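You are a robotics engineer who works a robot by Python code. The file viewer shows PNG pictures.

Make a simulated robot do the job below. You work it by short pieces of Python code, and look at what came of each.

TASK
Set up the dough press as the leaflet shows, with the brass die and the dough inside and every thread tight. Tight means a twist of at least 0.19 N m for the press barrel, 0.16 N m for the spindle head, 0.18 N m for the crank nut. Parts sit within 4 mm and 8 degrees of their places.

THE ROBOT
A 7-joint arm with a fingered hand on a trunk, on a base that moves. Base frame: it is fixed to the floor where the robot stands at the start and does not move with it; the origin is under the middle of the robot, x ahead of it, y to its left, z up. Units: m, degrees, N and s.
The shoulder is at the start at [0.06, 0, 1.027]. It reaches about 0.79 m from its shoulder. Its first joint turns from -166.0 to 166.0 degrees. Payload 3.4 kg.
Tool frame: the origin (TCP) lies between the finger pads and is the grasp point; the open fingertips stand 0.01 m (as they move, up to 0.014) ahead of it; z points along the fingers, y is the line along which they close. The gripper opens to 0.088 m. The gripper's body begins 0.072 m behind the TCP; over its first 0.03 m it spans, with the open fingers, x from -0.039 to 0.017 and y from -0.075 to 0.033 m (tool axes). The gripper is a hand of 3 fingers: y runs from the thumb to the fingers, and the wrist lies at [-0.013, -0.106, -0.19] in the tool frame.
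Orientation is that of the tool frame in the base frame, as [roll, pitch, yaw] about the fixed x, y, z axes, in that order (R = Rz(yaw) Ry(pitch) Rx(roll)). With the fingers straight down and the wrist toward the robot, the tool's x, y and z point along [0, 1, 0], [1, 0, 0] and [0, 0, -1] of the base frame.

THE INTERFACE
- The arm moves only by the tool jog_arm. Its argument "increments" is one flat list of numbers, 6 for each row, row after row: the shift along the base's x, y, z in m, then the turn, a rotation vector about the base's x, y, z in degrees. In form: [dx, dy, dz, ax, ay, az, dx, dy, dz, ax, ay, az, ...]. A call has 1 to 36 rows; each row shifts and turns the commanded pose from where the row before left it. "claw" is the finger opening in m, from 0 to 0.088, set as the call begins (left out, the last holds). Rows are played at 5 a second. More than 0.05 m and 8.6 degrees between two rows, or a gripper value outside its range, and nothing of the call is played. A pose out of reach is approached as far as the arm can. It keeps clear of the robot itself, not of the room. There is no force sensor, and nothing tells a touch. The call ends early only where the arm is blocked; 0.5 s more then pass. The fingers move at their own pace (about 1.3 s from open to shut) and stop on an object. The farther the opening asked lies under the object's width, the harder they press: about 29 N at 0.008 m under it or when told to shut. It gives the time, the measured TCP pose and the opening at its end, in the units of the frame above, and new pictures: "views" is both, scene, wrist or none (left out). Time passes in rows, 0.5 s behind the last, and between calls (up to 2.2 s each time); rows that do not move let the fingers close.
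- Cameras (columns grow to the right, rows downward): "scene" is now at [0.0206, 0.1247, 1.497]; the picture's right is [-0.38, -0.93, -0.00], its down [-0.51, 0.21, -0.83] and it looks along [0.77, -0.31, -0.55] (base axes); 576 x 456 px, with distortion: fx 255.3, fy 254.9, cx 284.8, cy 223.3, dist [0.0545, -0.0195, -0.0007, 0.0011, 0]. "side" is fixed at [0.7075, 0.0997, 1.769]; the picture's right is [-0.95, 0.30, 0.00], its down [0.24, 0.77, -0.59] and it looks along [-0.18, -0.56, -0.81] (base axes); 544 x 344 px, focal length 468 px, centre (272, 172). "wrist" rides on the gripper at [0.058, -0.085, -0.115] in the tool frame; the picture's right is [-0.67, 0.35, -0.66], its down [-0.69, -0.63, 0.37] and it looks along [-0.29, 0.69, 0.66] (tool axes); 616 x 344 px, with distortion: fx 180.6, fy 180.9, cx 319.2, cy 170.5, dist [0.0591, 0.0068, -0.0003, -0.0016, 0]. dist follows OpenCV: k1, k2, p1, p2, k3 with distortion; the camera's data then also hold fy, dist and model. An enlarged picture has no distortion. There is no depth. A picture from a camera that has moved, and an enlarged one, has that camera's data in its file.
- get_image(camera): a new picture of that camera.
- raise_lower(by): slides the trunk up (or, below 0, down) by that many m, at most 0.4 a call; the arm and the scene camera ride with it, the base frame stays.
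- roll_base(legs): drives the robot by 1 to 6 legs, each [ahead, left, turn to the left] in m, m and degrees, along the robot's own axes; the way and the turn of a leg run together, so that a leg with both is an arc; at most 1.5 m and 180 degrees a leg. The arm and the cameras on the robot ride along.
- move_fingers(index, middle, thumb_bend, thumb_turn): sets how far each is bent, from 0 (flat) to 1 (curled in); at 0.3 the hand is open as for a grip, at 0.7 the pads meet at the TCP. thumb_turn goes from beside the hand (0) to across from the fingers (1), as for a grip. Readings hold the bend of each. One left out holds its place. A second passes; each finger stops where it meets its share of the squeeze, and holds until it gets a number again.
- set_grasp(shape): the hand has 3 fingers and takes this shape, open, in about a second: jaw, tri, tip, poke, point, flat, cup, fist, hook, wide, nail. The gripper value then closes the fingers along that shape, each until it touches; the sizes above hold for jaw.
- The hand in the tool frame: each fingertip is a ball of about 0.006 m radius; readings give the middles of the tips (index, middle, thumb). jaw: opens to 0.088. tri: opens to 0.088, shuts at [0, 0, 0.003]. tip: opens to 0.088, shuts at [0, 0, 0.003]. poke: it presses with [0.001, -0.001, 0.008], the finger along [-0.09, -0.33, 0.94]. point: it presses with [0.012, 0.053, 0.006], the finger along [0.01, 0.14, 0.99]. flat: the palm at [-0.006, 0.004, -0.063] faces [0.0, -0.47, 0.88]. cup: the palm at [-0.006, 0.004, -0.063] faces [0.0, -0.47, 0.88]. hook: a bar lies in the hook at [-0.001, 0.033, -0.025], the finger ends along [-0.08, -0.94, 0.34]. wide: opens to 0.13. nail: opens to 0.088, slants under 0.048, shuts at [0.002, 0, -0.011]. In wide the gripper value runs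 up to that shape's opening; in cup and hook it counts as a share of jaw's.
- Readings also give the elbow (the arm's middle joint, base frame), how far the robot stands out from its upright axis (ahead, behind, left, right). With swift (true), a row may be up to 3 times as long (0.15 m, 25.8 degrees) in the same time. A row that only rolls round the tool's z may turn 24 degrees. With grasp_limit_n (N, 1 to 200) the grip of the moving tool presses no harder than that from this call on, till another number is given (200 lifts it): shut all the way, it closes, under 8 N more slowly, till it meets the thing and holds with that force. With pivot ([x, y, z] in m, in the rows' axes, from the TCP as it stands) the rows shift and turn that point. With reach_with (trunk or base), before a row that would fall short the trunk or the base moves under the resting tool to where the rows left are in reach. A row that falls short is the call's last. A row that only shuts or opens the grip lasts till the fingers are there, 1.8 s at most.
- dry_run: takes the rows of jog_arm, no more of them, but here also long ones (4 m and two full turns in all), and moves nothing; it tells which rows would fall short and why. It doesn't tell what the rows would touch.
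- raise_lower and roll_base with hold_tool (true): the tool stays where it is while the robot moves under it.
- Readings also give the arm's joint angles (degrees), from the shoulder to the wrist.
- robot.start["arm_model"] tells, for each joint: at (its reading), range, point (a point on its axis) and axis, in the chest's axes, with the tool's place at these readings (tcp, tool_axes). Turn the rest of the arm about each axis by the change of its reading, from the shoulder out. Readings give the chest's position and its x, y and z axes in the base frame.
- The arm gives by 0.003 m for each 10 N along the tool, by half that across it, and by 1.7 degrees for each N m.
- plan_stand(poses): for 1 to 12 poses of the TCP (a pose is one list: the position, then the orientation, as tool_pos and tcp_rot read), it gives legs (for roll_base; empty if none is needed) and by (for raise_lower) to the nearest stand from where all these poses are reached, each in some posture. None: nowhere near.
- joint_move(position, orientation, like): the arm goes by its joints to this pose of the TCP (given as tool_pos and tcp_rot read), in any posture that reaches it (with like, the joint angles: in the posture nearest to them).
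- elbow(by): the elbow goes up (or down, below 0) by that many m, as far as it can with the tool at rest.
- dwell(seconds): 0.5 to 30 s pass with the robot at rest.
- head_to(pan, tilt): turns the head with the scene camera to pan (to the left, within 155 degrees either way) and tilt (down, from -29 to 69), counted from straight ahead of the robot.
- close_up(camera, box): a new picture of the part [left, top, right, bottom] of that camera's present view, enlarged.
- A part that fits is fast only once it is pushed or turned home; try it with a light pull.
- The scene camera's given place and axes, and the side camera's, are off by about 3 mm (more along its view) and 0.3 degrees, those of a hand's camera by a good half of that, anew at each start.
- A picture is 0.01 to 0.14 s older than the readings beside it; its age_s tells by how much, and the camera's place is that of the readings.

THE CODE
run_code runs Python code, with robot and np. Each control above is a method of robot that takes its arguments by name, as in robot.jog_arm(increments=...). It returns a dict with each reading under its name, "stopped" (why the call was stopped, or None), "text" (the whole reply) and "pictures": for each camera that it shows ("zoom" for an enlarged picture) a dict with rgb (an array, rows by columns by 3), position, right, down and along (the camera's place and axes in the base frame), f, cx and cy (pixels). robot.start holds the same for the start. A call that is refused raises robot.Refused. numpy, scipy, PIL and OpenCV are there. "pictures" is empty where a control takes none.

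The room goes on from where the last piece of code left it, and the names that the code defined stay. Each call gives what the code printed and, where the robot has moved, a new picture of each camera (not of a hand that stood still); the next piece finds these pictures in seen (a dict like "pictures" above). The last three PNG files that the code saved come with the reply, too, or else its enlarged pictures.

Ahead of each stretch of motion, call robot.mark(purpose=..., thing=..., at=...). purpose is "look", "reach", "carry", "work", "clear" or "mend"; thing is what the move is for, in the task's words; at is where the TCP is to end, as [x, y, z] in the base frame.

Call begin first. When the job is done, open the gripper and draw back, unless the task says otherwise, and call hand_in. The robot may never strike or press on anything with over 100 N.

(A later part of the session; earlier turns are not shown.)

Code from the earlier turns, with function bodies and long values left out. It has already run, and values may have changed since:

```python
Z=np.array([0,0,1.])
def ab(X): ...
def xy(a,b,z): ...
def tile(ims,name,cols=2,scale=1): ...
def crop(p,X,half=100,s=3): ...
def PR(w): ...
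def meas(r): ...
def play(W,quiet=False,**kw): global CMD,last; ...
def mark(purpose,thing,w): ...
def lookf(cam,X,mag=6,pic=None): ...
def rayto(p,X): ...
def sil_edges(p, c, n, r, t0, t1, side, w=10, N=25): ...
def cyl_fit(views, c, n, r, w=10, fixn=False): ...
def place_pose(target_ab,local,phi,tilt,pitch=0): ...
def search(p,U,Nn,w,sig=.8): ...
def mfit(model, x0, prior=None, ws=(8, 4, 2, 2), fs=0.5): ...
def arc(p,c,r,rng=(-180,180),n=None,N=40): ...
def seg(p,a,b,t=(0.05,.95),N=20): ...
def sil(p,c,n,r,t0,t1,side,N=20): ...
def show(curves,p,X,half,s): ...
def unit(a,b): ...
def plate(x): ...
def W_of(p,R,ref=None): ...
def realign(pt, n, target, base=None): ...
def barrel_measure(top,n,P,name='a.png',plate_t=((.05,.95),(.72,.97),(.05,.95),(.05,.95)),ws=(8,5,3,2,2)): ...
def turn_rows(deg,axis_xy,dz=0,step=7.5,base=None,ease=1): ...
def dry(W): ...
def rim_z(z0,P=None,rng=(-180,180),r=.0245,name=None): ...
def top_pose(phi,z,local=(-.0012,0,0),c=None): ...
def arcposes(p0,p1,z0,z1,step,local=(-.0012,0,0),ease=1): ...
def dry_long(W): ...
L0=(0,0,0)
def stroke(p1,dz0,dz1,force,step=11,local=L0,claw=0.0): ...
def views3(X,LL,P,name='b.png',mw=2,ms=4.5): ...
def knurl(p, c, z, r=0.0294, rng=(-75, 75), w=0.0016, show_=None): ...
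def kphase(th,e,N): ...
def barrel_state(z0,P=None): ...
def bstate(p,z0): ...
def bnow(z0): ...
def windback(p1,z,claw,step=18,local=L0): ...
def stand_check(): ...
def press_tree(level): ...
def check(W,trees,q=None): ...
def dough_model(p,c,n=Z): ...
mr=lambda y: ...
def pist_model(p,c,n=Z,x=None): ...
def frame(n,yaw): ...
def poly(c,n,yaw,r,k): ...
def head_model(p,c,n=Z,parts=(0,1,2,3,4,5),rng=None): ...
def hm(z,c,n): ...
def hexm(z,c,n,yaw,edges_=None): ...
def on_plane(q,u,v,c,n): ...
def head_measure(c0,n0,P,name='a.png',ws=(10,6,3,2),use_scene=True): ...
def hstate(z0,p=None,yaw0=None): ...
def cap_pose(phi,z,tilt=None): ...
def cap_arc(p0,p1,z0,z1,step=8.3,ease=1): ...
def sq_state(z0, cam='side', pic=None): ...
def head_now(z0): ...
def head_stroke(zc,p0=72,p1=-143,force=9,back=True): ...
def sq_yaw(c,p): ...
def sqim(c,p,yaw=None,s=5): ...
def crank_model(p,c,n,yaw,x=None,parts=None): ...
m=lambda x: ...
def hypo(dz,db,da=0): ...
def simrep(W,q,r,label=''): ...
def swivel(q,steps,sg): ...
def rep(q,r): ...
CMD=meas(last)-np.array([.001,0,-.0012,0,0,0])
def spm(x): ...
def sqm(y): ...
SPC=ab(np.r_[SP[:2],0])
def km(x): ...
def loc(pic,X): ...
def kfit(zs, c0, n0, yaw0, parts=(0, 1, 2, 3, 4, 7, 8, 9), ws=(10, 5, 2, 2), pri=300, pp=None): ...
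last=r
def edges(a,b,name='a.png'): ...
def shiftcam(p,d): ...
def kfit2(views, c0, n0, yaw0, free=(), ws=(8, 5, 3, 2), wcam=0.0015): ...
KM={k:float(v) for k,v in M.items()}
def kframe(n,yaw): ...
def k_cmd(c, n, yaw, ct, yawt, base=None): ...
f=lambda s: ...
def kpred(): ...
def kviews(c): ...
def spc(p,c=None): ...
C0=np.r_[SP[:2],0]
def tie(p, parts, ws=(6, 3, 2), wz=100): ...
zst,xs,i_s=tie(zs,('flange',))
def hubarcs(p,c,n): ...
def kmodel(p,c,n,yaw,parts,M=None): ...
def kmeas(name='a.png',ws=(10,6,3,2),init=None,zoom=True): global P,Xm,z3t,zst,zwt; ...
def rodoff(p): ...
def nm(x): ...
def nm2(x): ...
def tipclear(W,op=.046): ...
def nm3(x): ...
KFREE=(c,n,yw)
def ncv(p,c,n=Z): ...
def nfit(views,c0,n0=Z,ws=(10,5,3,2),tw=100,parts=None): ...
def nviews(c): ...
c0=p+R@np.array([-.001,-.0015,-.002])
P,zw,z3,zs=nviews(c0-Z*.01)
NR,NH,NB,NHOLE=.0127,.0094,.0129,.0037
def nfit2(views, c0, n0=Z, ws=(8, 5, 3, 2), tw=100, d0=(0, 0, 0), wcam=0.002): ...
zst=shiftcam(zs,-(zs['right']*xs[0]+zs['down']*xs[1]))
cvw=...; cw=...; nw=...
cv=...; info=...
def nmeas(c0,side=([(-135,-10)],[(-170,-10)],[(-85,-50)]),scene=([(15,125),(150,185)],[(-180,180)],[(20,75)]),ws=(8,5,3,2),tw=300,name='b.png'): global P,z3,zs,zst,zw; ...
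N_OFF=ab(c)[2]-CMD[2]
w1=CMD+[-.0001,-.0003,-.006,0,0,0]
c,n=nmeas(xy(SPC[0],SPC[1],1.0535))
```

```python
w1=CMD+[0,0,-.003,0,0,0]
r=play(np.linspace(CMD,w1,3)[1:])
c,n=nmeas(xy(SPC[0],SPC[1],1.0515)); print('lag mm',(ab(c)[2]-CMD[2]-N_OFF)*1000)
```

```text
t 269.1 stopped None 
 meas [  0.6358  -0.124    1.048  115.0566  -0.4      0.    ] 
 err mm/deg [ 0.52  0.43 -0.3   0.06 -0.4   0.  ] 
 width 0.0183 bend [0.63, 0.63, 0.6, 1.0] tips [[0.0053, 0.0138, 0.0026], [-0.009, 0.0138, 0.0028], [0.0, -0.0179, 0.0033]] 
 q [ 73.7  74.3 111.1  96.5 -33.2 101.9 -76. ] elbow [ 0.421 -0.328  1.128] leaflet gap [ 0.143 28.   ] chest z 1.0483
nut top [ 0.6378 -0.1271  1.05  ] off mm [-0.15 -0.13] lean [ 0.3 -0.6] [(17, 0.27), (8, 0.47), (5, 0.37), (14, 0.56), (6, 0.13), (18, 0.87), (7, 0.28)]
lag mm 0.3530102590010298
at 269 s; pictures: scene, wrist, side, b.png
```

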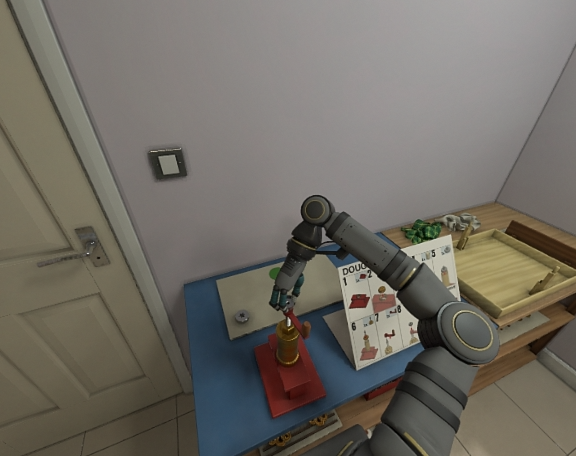

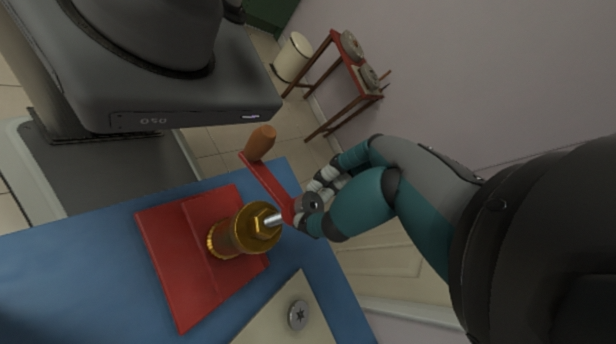

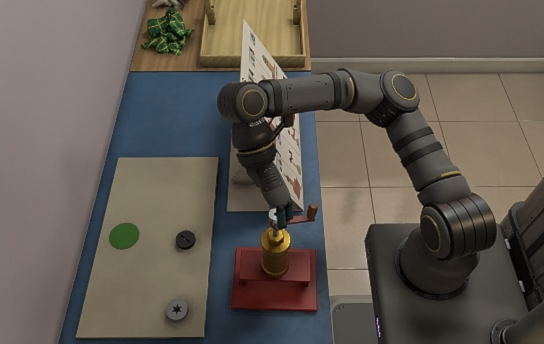

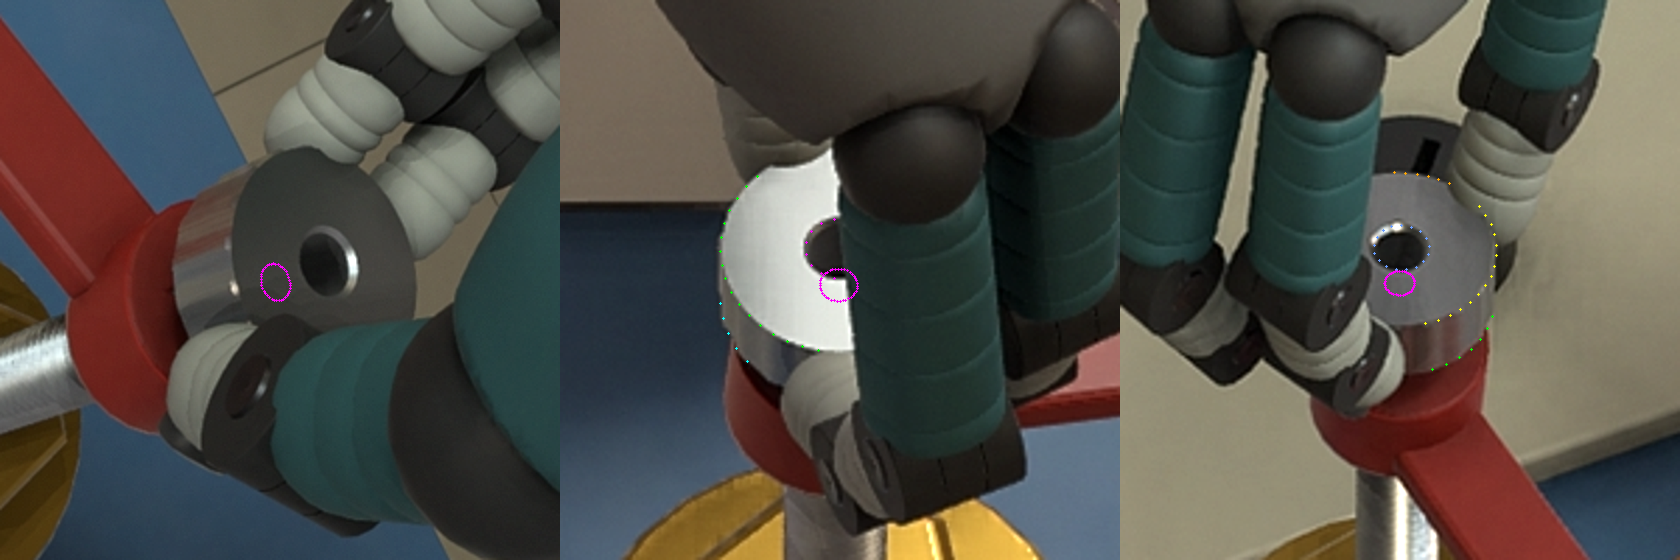

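```python
w1=CMD+[0,0,-.0035,0,0,0]
r=play(np.linspace(CMD,w1,3)[1:])
c,n=nmeas(xy(SPC[0],SPC[1],1.048)); print('lag mm',(ab(c)[2]-CMD[2]-N_OFF)*1000)
```

```text
t 269.6 stopped None 
 meas [  0.6367  -0.1253   1.0468 115.0566  -0.4      0.    ] 
 err mm/deg [ 1.45 -0.85  2.    0.06 -0.4   0.  ] 
 width 0.0183 bend [0.64, 0.63, 0.6, 1.0] tips [[0.0056, 0.013, 0.0027], [-0.009, 0.0138, 0.0028], [0.0, -0.0179, 0.0033]] 
 q [ 73.9  74.4 110.9  96.8 -33.4 101.7 -76.1] elbow [ 0.421 -0.329  1.132] leaflet gap [ 0.141 28.   ] chest z 1.0489
nut top [ 0.638  -0.1273  1.0486] off mm [ 0.01 -0.34] lean [ 0.2 -0.4] [(17, 0.24), (8, 0.51), (4, 0.26), (14, 0.51), (6, 0.01), (18, 0.74), (6, 0.25)]
lag mm 2.466009470170505
at 270 s; pictures: scene, wrist, side, b.png
```

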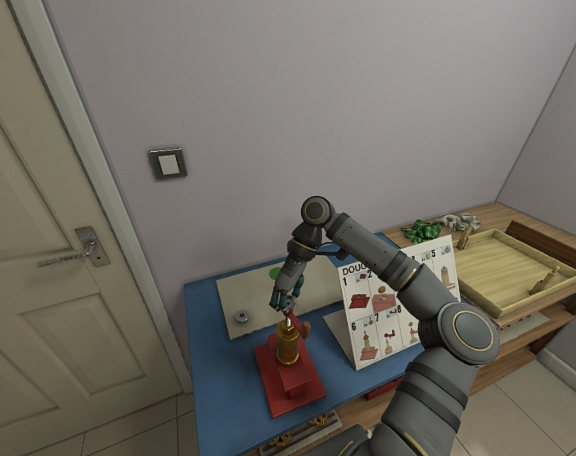

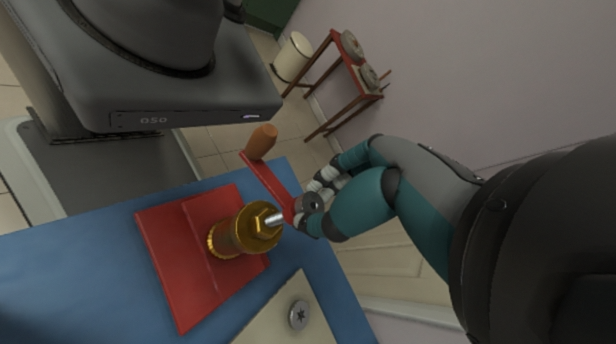

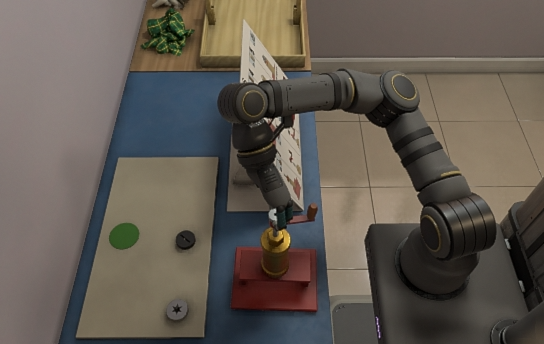

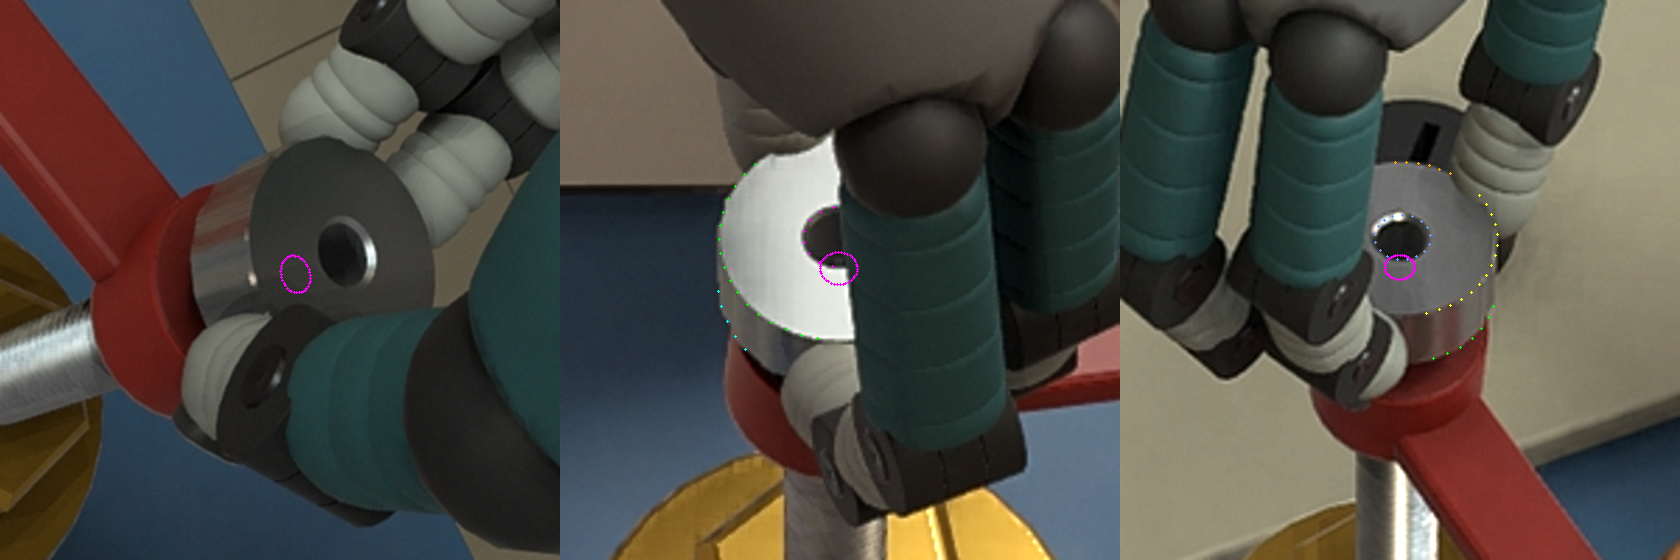

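```python
LS=np.array([-.001,-.002,0]); p,R=PR(CMD); RA=ab(p+R@LS)[:2]; print(RA)
NZ0=ab(c)[2]
W=arcposes(115,-178,CMD[2]+.0004,CMD[2]-.0004,10,LS,ease=2); print(len(W))
qs=simrep(W,np.array(last['joint angles']),last); print(dry(W))
mark('work','crank nut',W[-1])
r=play(W,grasp_limit_n=11)
P,zw,z3,zs=nviews(xy(SPC[0],SPC[1],1.04)); c0=xy(SPC[0],SPC[1],1.0474)
tile([np.clip(show(ncv(z,c0),z,c0-Z*.008,(h,h),s)*1.3,0,255).astype(np.uint8) for z,h,s in ((zw,140,2),(z3,100,2.8),(zs,100,2.8))],'b.png',3)
```

```text
[ 0.637  -0.1258]
32
 32 q [144. -23. 133.  89.   8. 111. 164.] err 0.0 leaf (0.137, 27, 19) press (0.053, 21, 11) elbow [ 0.44 -0.05  1.28] margin [ 20.  44.   0.  11. 109.   4.   8.]
every row is in reach
t 276.5 stopped None 
 meas [   0.6377   -0.1261    1.0452 -178.0434    0.        0.2   ] 
 err mm/deg [ 2.66  0.77  0.8  -0.04  0.    0.2 ] 
 width 0.0178 bend [0.64, 0.64, 0.6, 1.0] tips [[0.0062, 0.0134, 0.0038], [-0.0088, 0.0126, 0.0037], [-0.0002, -0.0183, 0.0016]] 
 q [132.7 -33.1 112.2  87.5  15.3 113.8 153.7] elbow [ 0.445 -0.01   1.258] leaflet gap [ 0.164 22.   ] chest z 1.0487
at 277 s; pictures: scene, wrist, side, b.png
```

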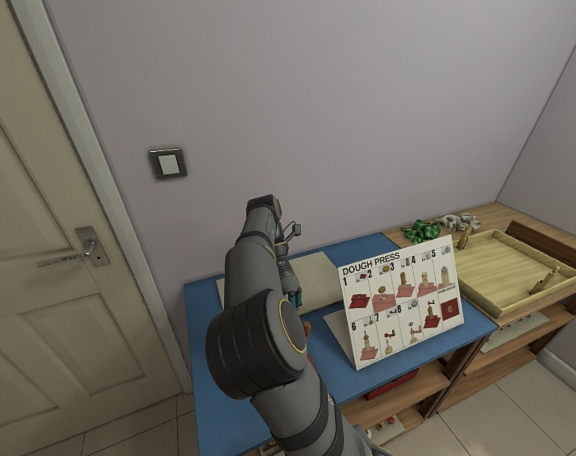

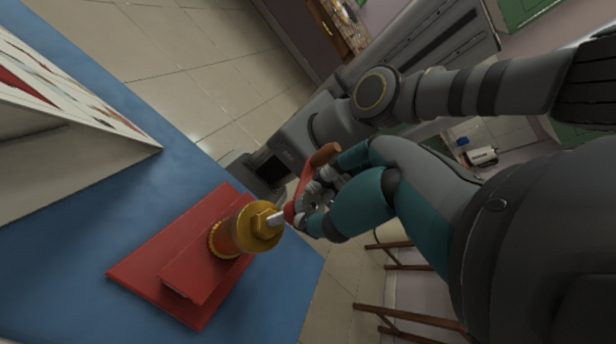

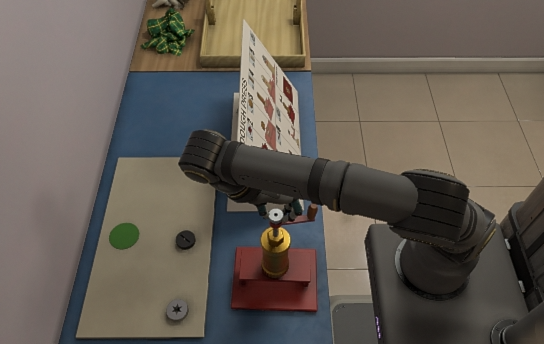

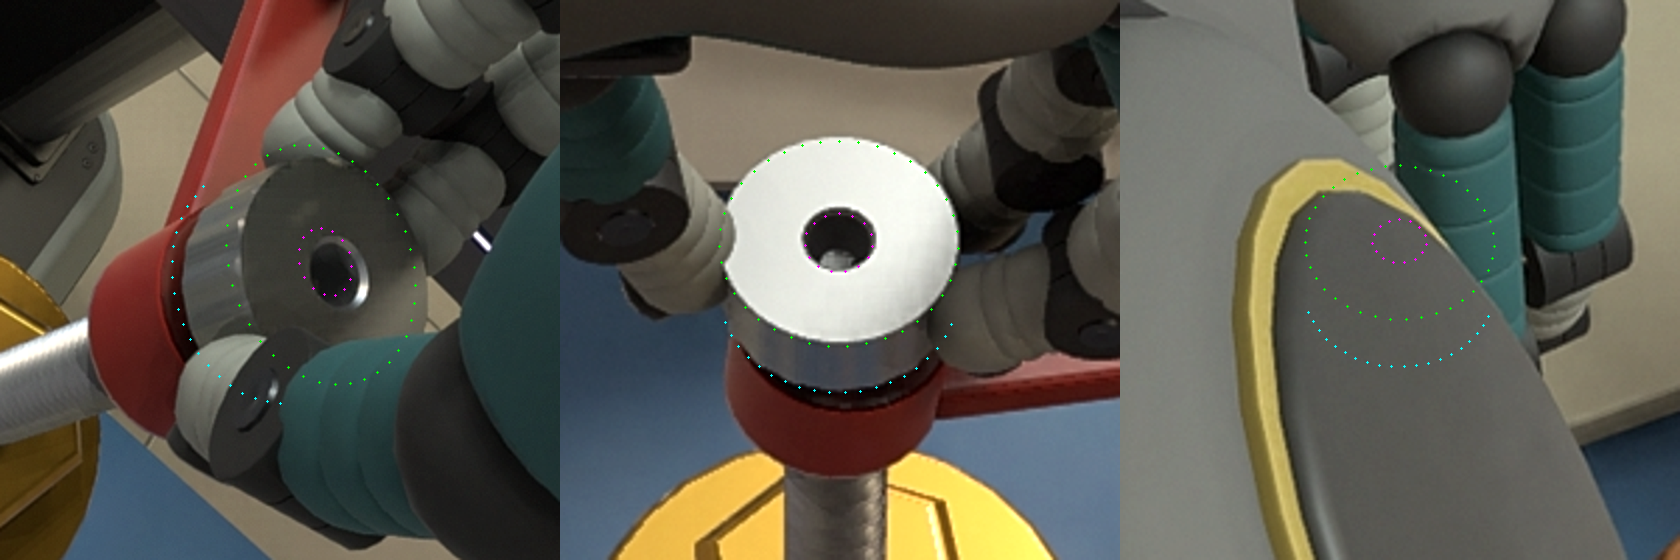

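```python
def nz(p,z0,rng=((-60,60),(125,235)),ws=(5,3,2),hole=True):
    d=np.cross(Z,p['position']-C0); d/=np.linalg.norm(d)
    def m(x):
        c=C0+Z*x[0]+d*x[1]; return [arc(p,c,NR,t,N=20) for t in rng]+([arc(p,c,NHOLE,(-180,180),N=18)] if hole else [])
    x,info=mfit(m,[z0,0],ws=ws); return x,info,m(x)
def side_eq(c):
    o=z3['position']; v=c-o; h=(C0-o)[:2]; t=(h@h)/(v[:2]@h); return (o+v*t)[2]
print('before (side-equivalent)',side_eq(c))
x,info,cv=nz(z3,1.048); print(x,info); NZ=[side_eq(c),x[0]]
zz=lookf('side',xy(SPC[0],SPC[1],1.04),14,P['side'])
tile([np.clip(crop(zz,xy(SPC[0],SPC[1],1.04),(150,130),3)['rgb'].astype(float)*1.2,0,255).astype(np.uint8)],'a.png',1)
print(stand_check(), bnow(.9476)[0])
```

```text
before (side-equivalent) 1.0491726110995379
[1.0482 0.    ] [(20, 0.23), (20, 0.24), (18, 0.52)]
(array([ 0.1314, -0.0956]), np.float64(-0.10544622083371669), [(40, 0.03), (20, 0.15), (7, 0.34)]) (array([ 0.9476, -0.0005]), [(60, 0.02)], (np.float64(1.4761679615638879), np.float64(0.2639559137459476)))
at 277 s; pictures: a.png
```

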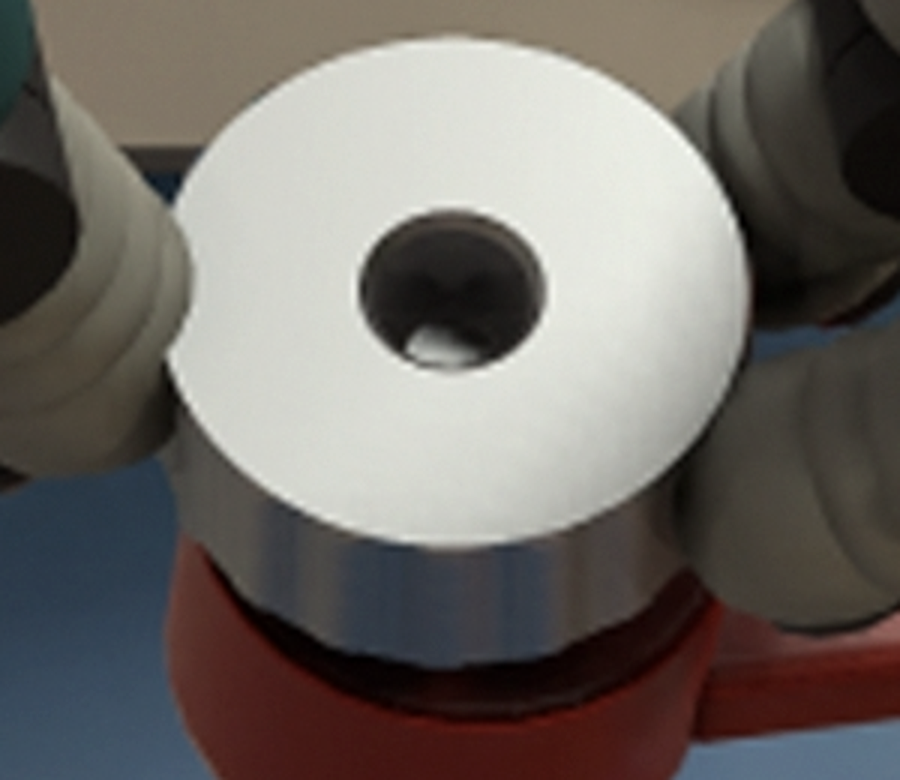

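```python
LO=np.array([-.001,-.0005,0])
def wind(p1,z,claw=.038,step=17):
    b=CMD.copy(); W=arcposes(b[3],p1,b[2],z,step,LO,ease=2); W[-1]=top_pose(p1,z,LS); W[-2,:2]=(W[-2,:2]+top_pose(W[-2,3],z,LS)[:2])/2
    return np.vstack([[b+[0,0,.0007,0,0,0],top_pose(b[3],b[2]+.0007,LO)],W])
Wb=wind(115,1.0458); qs=simrep(Wb,np.array(last['joint angles']),last); print(dry(Wb))
r=play(Wb,claw=.038)
c,n=nmeas(xy(SPC[0],SPC[1],1.0476),tw=3000)
```

```text
22 q [ 66.  90. 123.  98. -46. 111. -64.] err 0.0 leaf (0.139, 27, 8) press (0.053, 21, 13) elbow [ 0.45 -0.33  1.07] margin [32. 27. 15. 11. 90.  1. 18.]
every row is in reach
t 282.6 stopped None 
 meas [  0.6356  -0.1244   1.0469 115.0566  -0.1      0.    ] 
 err mm/deg [ 0.33  0.05  1.1   0.06 -0.1   0.  ] 
 width 0.0369 bend [0.53, 0.53, 0.53, 1.0] tips [[0.0048, 0.0254, 0.0037], [-0.0097, 0.0248, 0.0029], [0.0001, -0.0261, 0.0028]] 
 q [ 72.1  78.  113.5  96.4 -36.2 104.  -73. ] elbow [ 0.428 -0.33   1.115] leaflet gap [ 0.142 28.   ] chest z 1.0474
nut top [ 0.638  -0.1272  1.0478] off mm [ 0.01 -0.27] lean [ 0. -0.] [(17, 0.24), (8, 0.64), (4, 0.36), (15, 0.51), (6, 0.22), (18, 0.38), (6, 0.21)]
at 283 s; pictures: scene, wrist, side, b.png
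```

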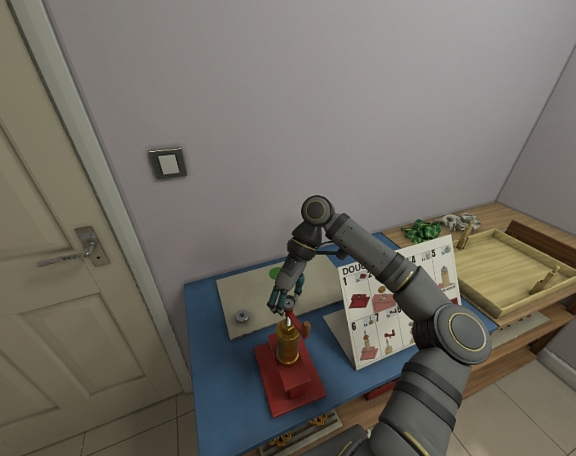

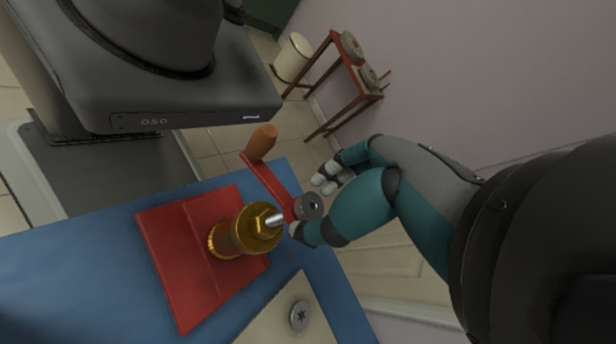

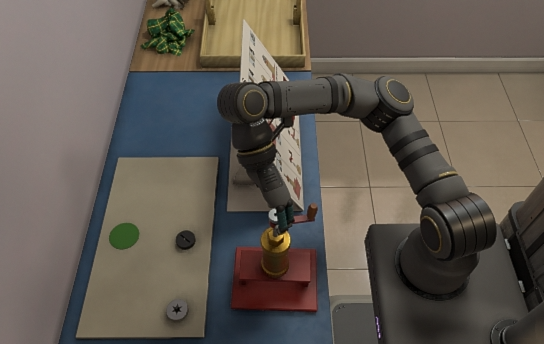

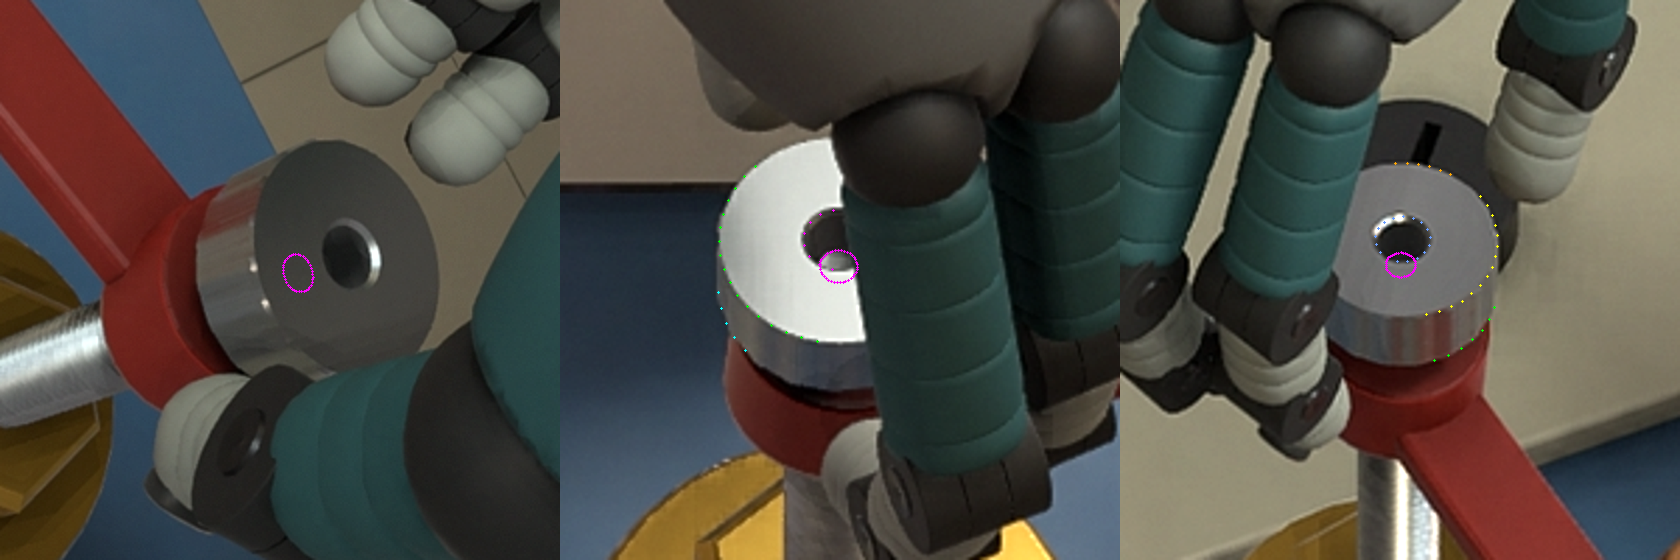

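```python
def nstroke(p1,dz,force,step=10.5,pre=-.0005):
    b=CMD.copy(); W=np.vstack([[b,b],arcposes(b[3],p1,b[2]+pre,b[2]+pre+dz,step,LS,ease=2)]); print(len(W),dry(W))
    return play(W,claw=0.0,grasp_limit_n=force)
def nlook(z0):
    global P,zw,z3,zs
    c0=xy(SPC[0],SPC[1],z0); P,zw,z3,zs=nviews(c0-Z*.007)
    x,info,cv=nz(z3,z0); print('side z',x.round(5),info); NZ.append(x[0]); print(np.round(NZ,4))
    zz=lookf('side',c0-Z*.007,14,P['side'])
    tile([np.clip(crop(zz,c0-Z*.007,(150,150),2.2)['rgb'].astype(float)*1.2,0,255).astype(np.uint8),np.clip(crop(zw,c0-Z*.005,(150,150),2.2)['rgb'].astype(float)*1.4,0,255).astype(np.uint8)],'a.png',2)
r=nstroke(-178,-.0011,11)
nlook(1.0472)
```

```text
32 every row is in reach
t 290.0 stopped None 
 meas [   0.6369   -0.1291    1.0472 -177.6434   -0.3      -0.1   ] 
 err mm/deg [ 1.82 -2.22  3.    0.36 -0.3  -0.1 ] 
 width 0.015 bend [0.65, 0.63, 0.6, 1.0] tips [[0.0059, 0.0106, 0.0043], [-0.009, 0.0134, 0.0035], [-0.0001, -0.0176, 0.0021]] 
 q [132.8 -33.3 111.8  87.4  15.1 114.  152.6] elbow [ 0.447 -0.011  1.261] leaflet gap [ 0.163 22.   ] chest z 1.0479
side z [1.0473 0.    ] [(20, 0.22), (17, 0.24), (18, 0.54)]
[1.0492 1.0482 1.0473]
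at 290 s; pictures: scene, wrist, side, a.png
```

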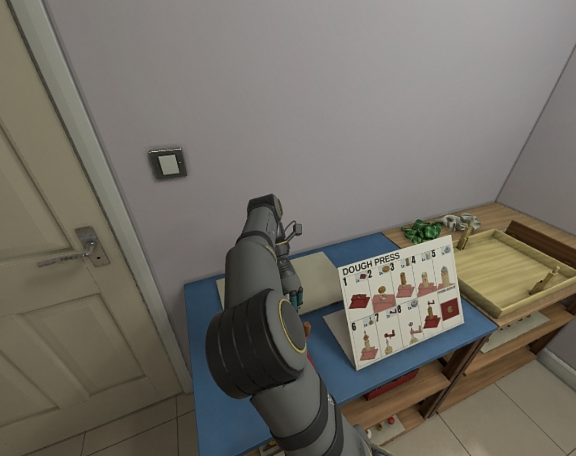

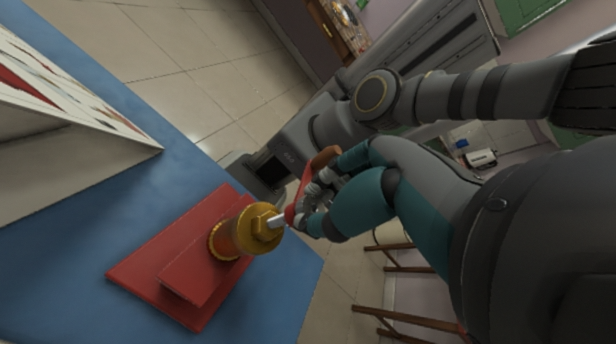

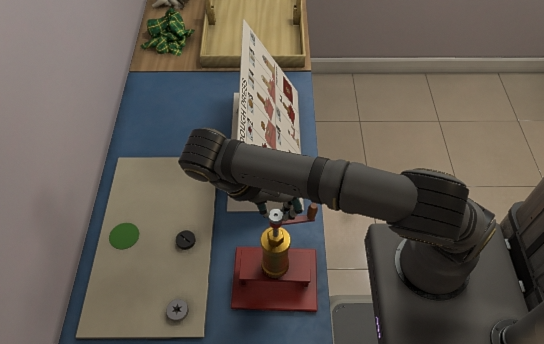

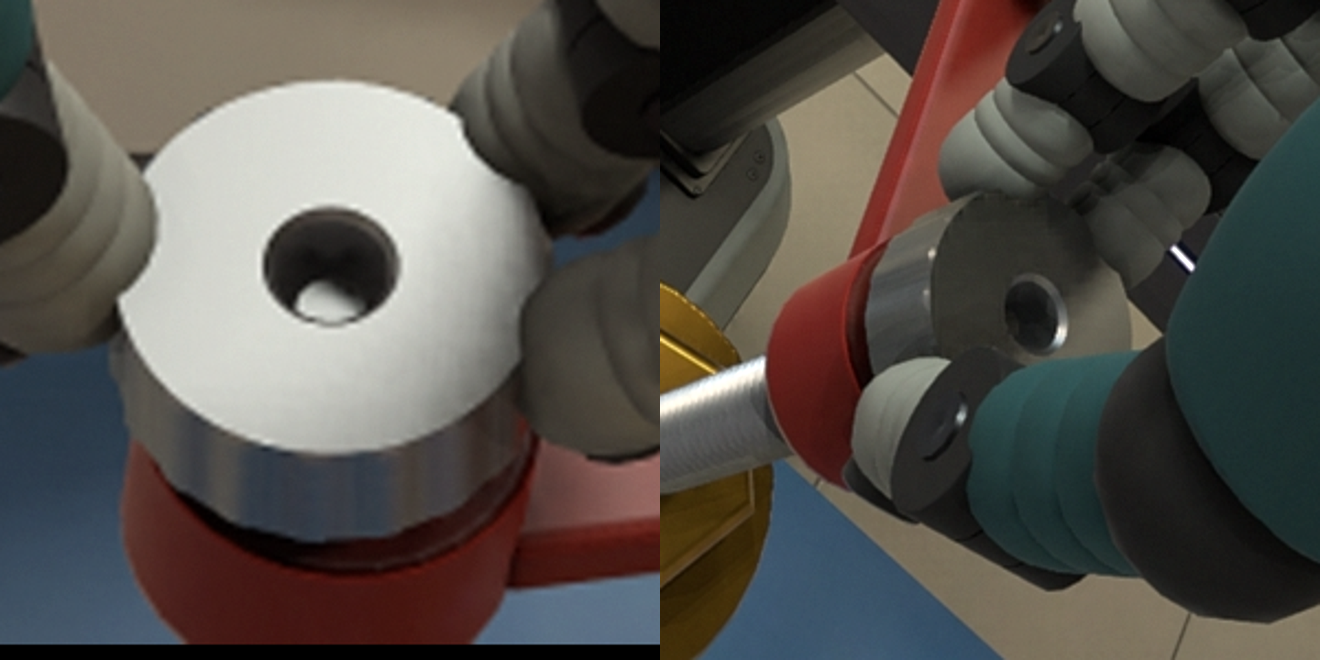

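```python
Wb=wind(115,1.0430); Wb[:2,2]=CMD[2]+.0015; Wb[2:,2]=np.linspace(CMD[2]+.0015,1.043,len(Wb)-2)
qs=simrep(Wb,np.array(last['joint angles']),last); print(dry(Wb))
r=play(Wb,claw=.038)
c,n=nmeas(xy(SPC[0],SPC[1],1.0469),tw=3000)
```

```text
22 q [ 66.  91. 123.  98. -46. 111. -64.] err 0.0 leaf (0.139, 27, 8) press (0.052, 21, 13) elbow [ 0.45 -0.33  1.06] margin [32. 27. 16. 11. 90.  1. 18.]
every row is in reach
t 294.9 stopped None 
 meas [  0.6365  -0.1248   1.0459 115.1566  -0.1     -0.1   ] 
 err mm/deg [ 1.21 -0.41  2.9   0.16 -0.1  -0.1 ] 
 width 0.0381 bend [0.52, 0.52, 0.53, 1.0] tips [[0.0049, 0.0254, 0.0028], [-0.0097, 0.0251, 0.0039], [-0.0002, -0.0262, 0.0032]] 
 q [ 72.4  77.8 112.9  96.7 -36.  103.6 -73.7] elbow [ 0.43  -0.33   1.118] leaflet gap [ 0.141 28.   ] chest z 1.0481
nut top [ 0.638  -0.1272  1.0471] off mm [ 0.01 -0.24] lean [ 0. -0.] [(17, 0.18), (8, 0.62), (4, 0.49), (14, 0.43), (6, 0.07), (18, 0.38), (6, 0.13)]
at 295 s; pictures: scene, wrist, side, b.png
```

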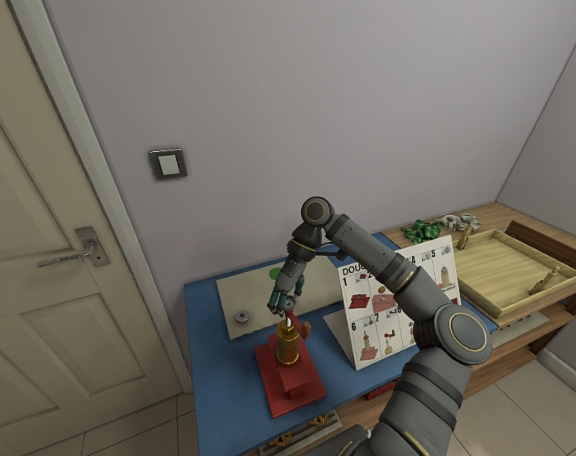

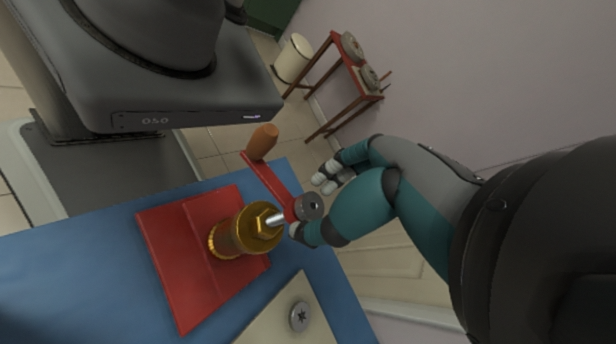

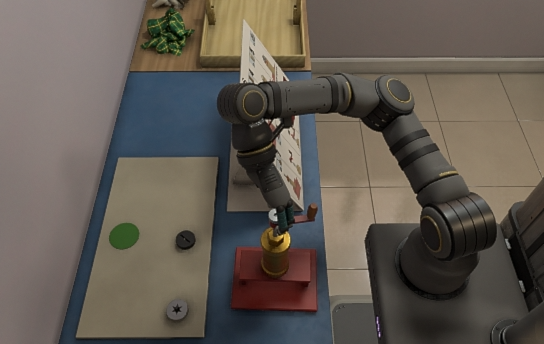

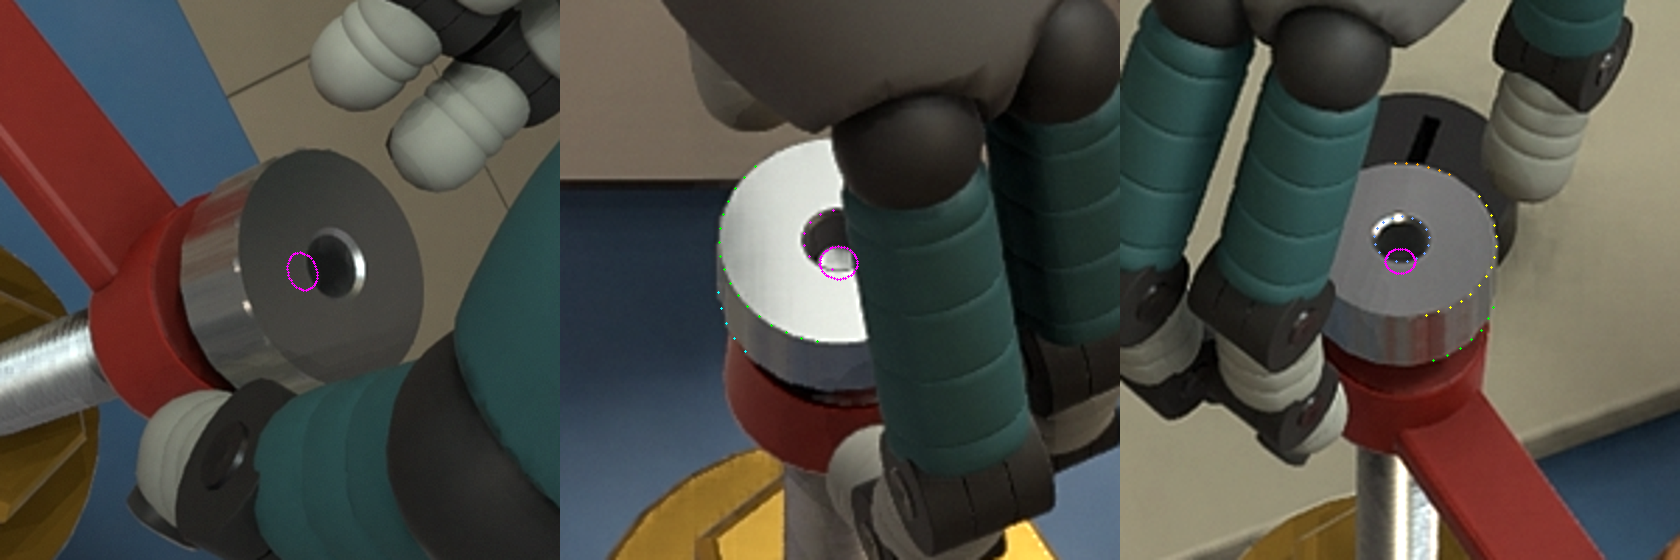

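```python
CMD[2]=meas(last)[2]
r=play([CMD-[0,0,.002,0,0,0]])
r=nstroke(-178,-.0009,12,pre=-.0003)
nlook(1.0464)
```

```text
t 295.5 stopped None 
 meas [  0.6365  -0.1233   1.0443 115.1566  -0.1     -0.1   ] 
 err mm/deg [ 1.26  1.08  0.4   0.16 -0.1  -0.1 ] 
 width 0.0381 bend [0.52, 0.52, 0.53, 1.0] tips [[0.0049, 0.0254, 0.0028], [-0.0097, 0.0251, 0.0039], [-0.0002, -0.0262, 0.0032]] 
 q [ 72.5  77.9 112.8  96.9 -36.1 103.5 -73.7] elbow [ 0.427 -0.33   1.118] leaflet gap [ 0.141 28.   ] chest z 1.0482
32 every row is in reach
t 303.1 stopped None 
 meas [   0.6384   -0.1268    1.0427 -177.4434    0.        0.1   ] 
 err mm/deg [ 3.41  0.06 -0.    0.56  0.    0.1 ] 
 width 0.0164 bend [0.63, 0.62, 0.61, 1.0] tips [[0.0053, 0.0149, 0.0029], [-0.0085, 0.0139, 0.0043], [-0.0016, -0.0179, 0.0028]] 
 q [132.6 -33.5 112.1  87.7  15.2 113.3 153.1] elbow [ 0.45  -0.007  1.259] leaflet gap [ 0.163 22.   ] chest z 1.0483
side z [1.0466 0.    ] [(20, 0.24), (20, 0.26), (18, 0.51)]
[1.0492 1.0482 1.0473 1.0466]
at 303 s; pictures: scene, wrist, side, a.png
```

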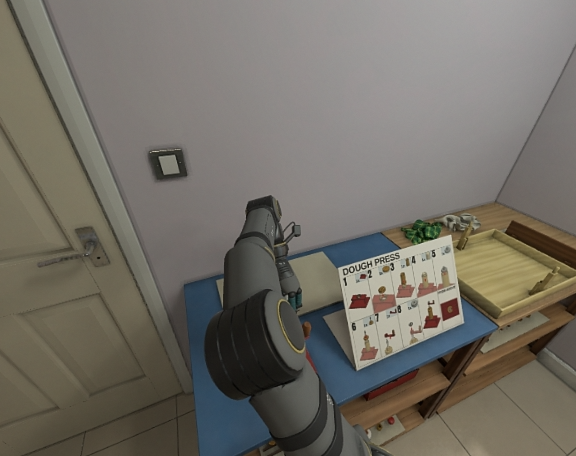

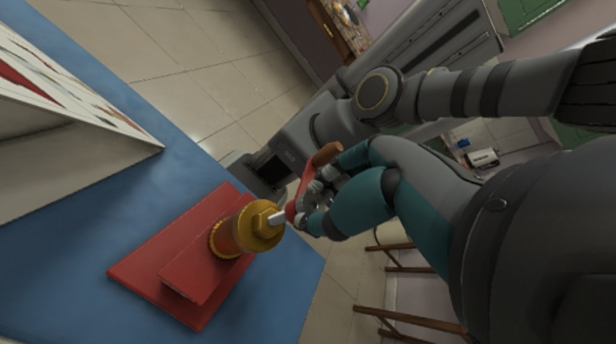

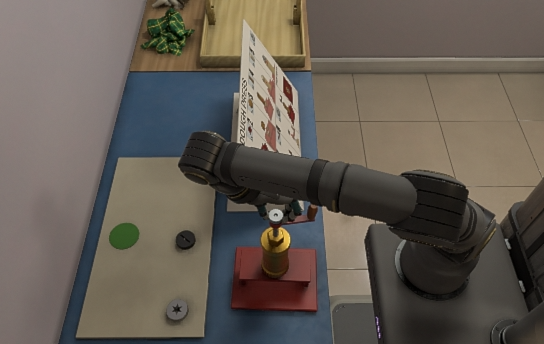

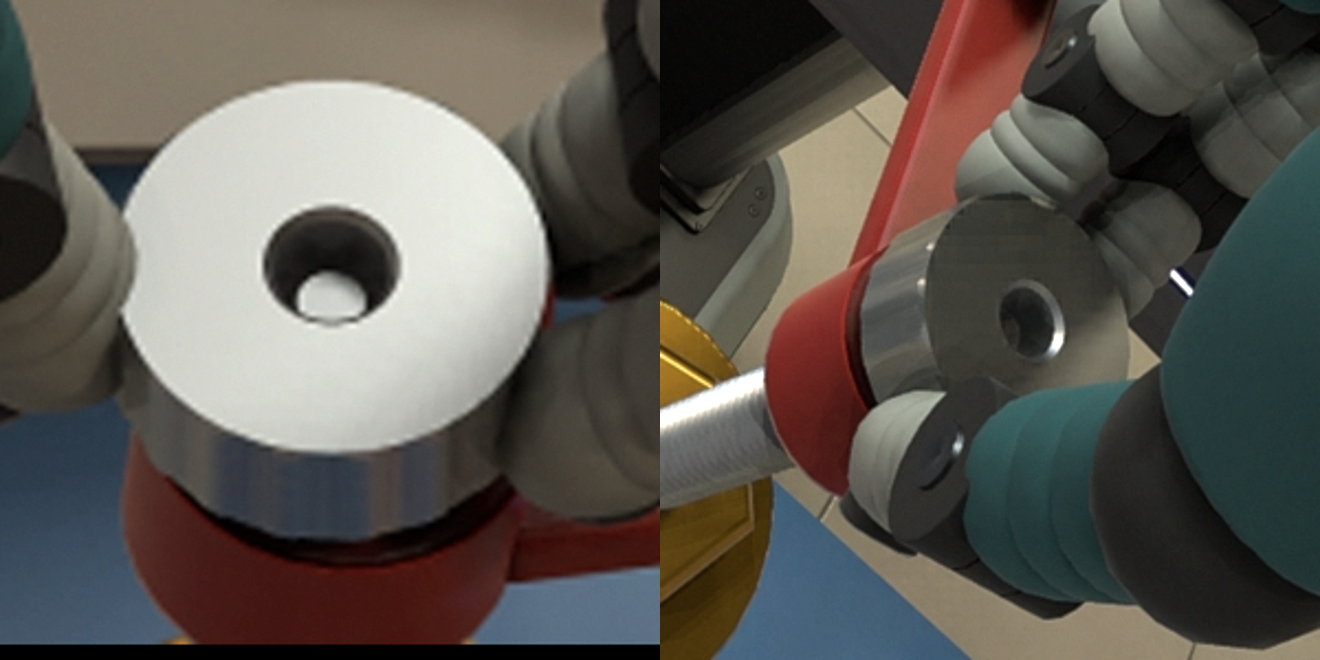

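```python
print([round(float(z),5) for z in NZ])
def klean(init=None,side_only=True,pic=None):
    c0,n0,y0=init or KFREE; X=c0+xy(-.03,-.004,0); z=lookf('side',X,6,pic or P['side'])
    def un(x): e1,e2=frame(Z,x[1]*1000); n=Z*np.cos(x[0]*10)+e1*np.sin(x[0]*10)+e2*x[2]*10; n/=np.linalg.norm(n); return xy(SPC[0],SPC[1],1.0169)+n*.014+Z*abs(np.sin(x[0]*10))*.008,n,x[1]*1000
    def m(x):
        c,n,y=un(x); e1,e2=frame(n,y); return kmodel(z,c,n,y,('ktop','kside'))+[seg(z,c-n*KM['hb']+e1*.03-e2*KM['w'],c-n*KM['hb']+e1*.068-e2*KM['w'])]
    x0=np.array([np.arccos(n0[2])/10,y0/1000,0]); x,info=mfit(m,x0,prior=lambda x:np.array([x[2]*2000]),ws=(10,6,3,2)); return np.degrees(x[0]*10),x[1]*1000,np.degrees(x[2]*10),info,show(m(x),z,X,(170,120),2)
o=klean(); print(o[:4])
def nknurl(p,ztop,rng=(-40,35),show_=None,N=None):
    th,e=knurl(p,C0,ztop-NH-.0002,r=.0129,rng=rng,w=.0008,show_=show_); return th,e
th,e=nknurl(z3,NZ[-1]); print([(N,np.round(kphase(th,e,N),2)) for N in range(12,40,2)])
import matplotlib; matplotlib.use('Agg'); import matplotlib.pyplot as plt
plt.figure(figsize=(8,2.5)); plt.plot(th,e*1000); plt.savefig('b.png'); plt.close()
tile([o[4]],'a.png',1)
```

```text
[1.04917, 1.04825, 1.04733, 1.04663]
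(np.float64(3.0896094374923395), np.float64(189.662824119212), np.float64(0.36908681652231823), [(15, 0.4), (10, 0.69), (8, 0.76), (20, 0.01)])
[(12, array([29.34,  0.02])), (14, array([6.34, 0.02])), (16, array([12.52,  0.06])), (18, array([18.79,  0.1 ])), (20, array([5.98, 0.09])), (22, array([12.15,  0.03])), (24, array([8.59, 0.02])), (26, array([13.71,  0.03])), (28, array([8.97, 0.  ])), (30, array([3.23, 0.02])), (32, array([8.83, 0.01])), (34, array([5.26, 0.03])), (36, array([9.11, 0.03])), (38, array([2.98, 0.01]))]
Traceback (most recent call last):
  File "code150", line 12, in <module>
    import matplotlib; matplotlib.use('Agg'); import matplotlib.pyplot as plt
    ^^^^^^^^^^^^^^^^^
ModuleNotFoundError: No module named 'matplotlib'
at 303 s; pictures: 767_zoom.png
```

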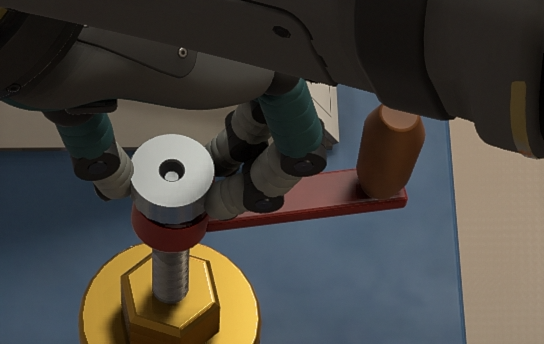

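```python
Wb=wind(115,1.0428); Wb[:2,2]=CMD[2]+.0003; Wb[2:,2]=1.0428
qs=simrep(Wb,np.array(last['joint angles']),last); print(dry(Wb))
r=play(Wb,claw=.038)
c,n=nmeas(xy(SPC[0],SPC[1],1.0463),tw=3000)
o=klean(); print(o[:4]); tile([o[4]],'a.png',1)
```

```text
22 q [ 66.  91. 123.  98. -46. 111. -64.] err 0.0 leaf (0.138, 27, 9) press (0.051, 21, 12) elbow [ 0.45 -0.33  1.06] margin [32. 27. 16. 11. 90.  2. 18.]
every row is in reach
t 309.1 stopped None 
 meas [  0.6367  -0.1259   1.0435 115.4566  -0.3     -0.1   ] 
 err mm/deg [ 1.44 -1.49  0.7   0.46 -0.3  -0.1 ] 
 width 0.0385 bend [0.53, 0.53, 0.51, 1.0] tips [[0.0044, 0.0244, 0.0031], [-0.0086, 0.0247, 0.0024], [0.0007, -0.0252, 0.0019]] 
 q [ 71.7  79.5 113.7  96.8 -37.5 104.3 -73. ] elbow [ 0.431 -0.332  1.112] leaflet gap [ 0.142 28.   ] chest z 1.0485
nut top [ 0.638  -0.1273  1.0462] off mm [ 0.03 -0.29] lean [-0. -0.] [(17, 0.23), (8, 0.72), (4, 0.26), (15, 0.53), (6, 0.01), (18, 0.39), (6, 0.29)]
(np.float64(2.6502181629825263), np.float64(189.53034770896582), np.float64(0.0651822068157098), [(28, 0.77), (10, 0.65), (8, 0.77), (20, 0.13)])
at 309 s; pictures: scene, wrist, side, b.png, a.png
```

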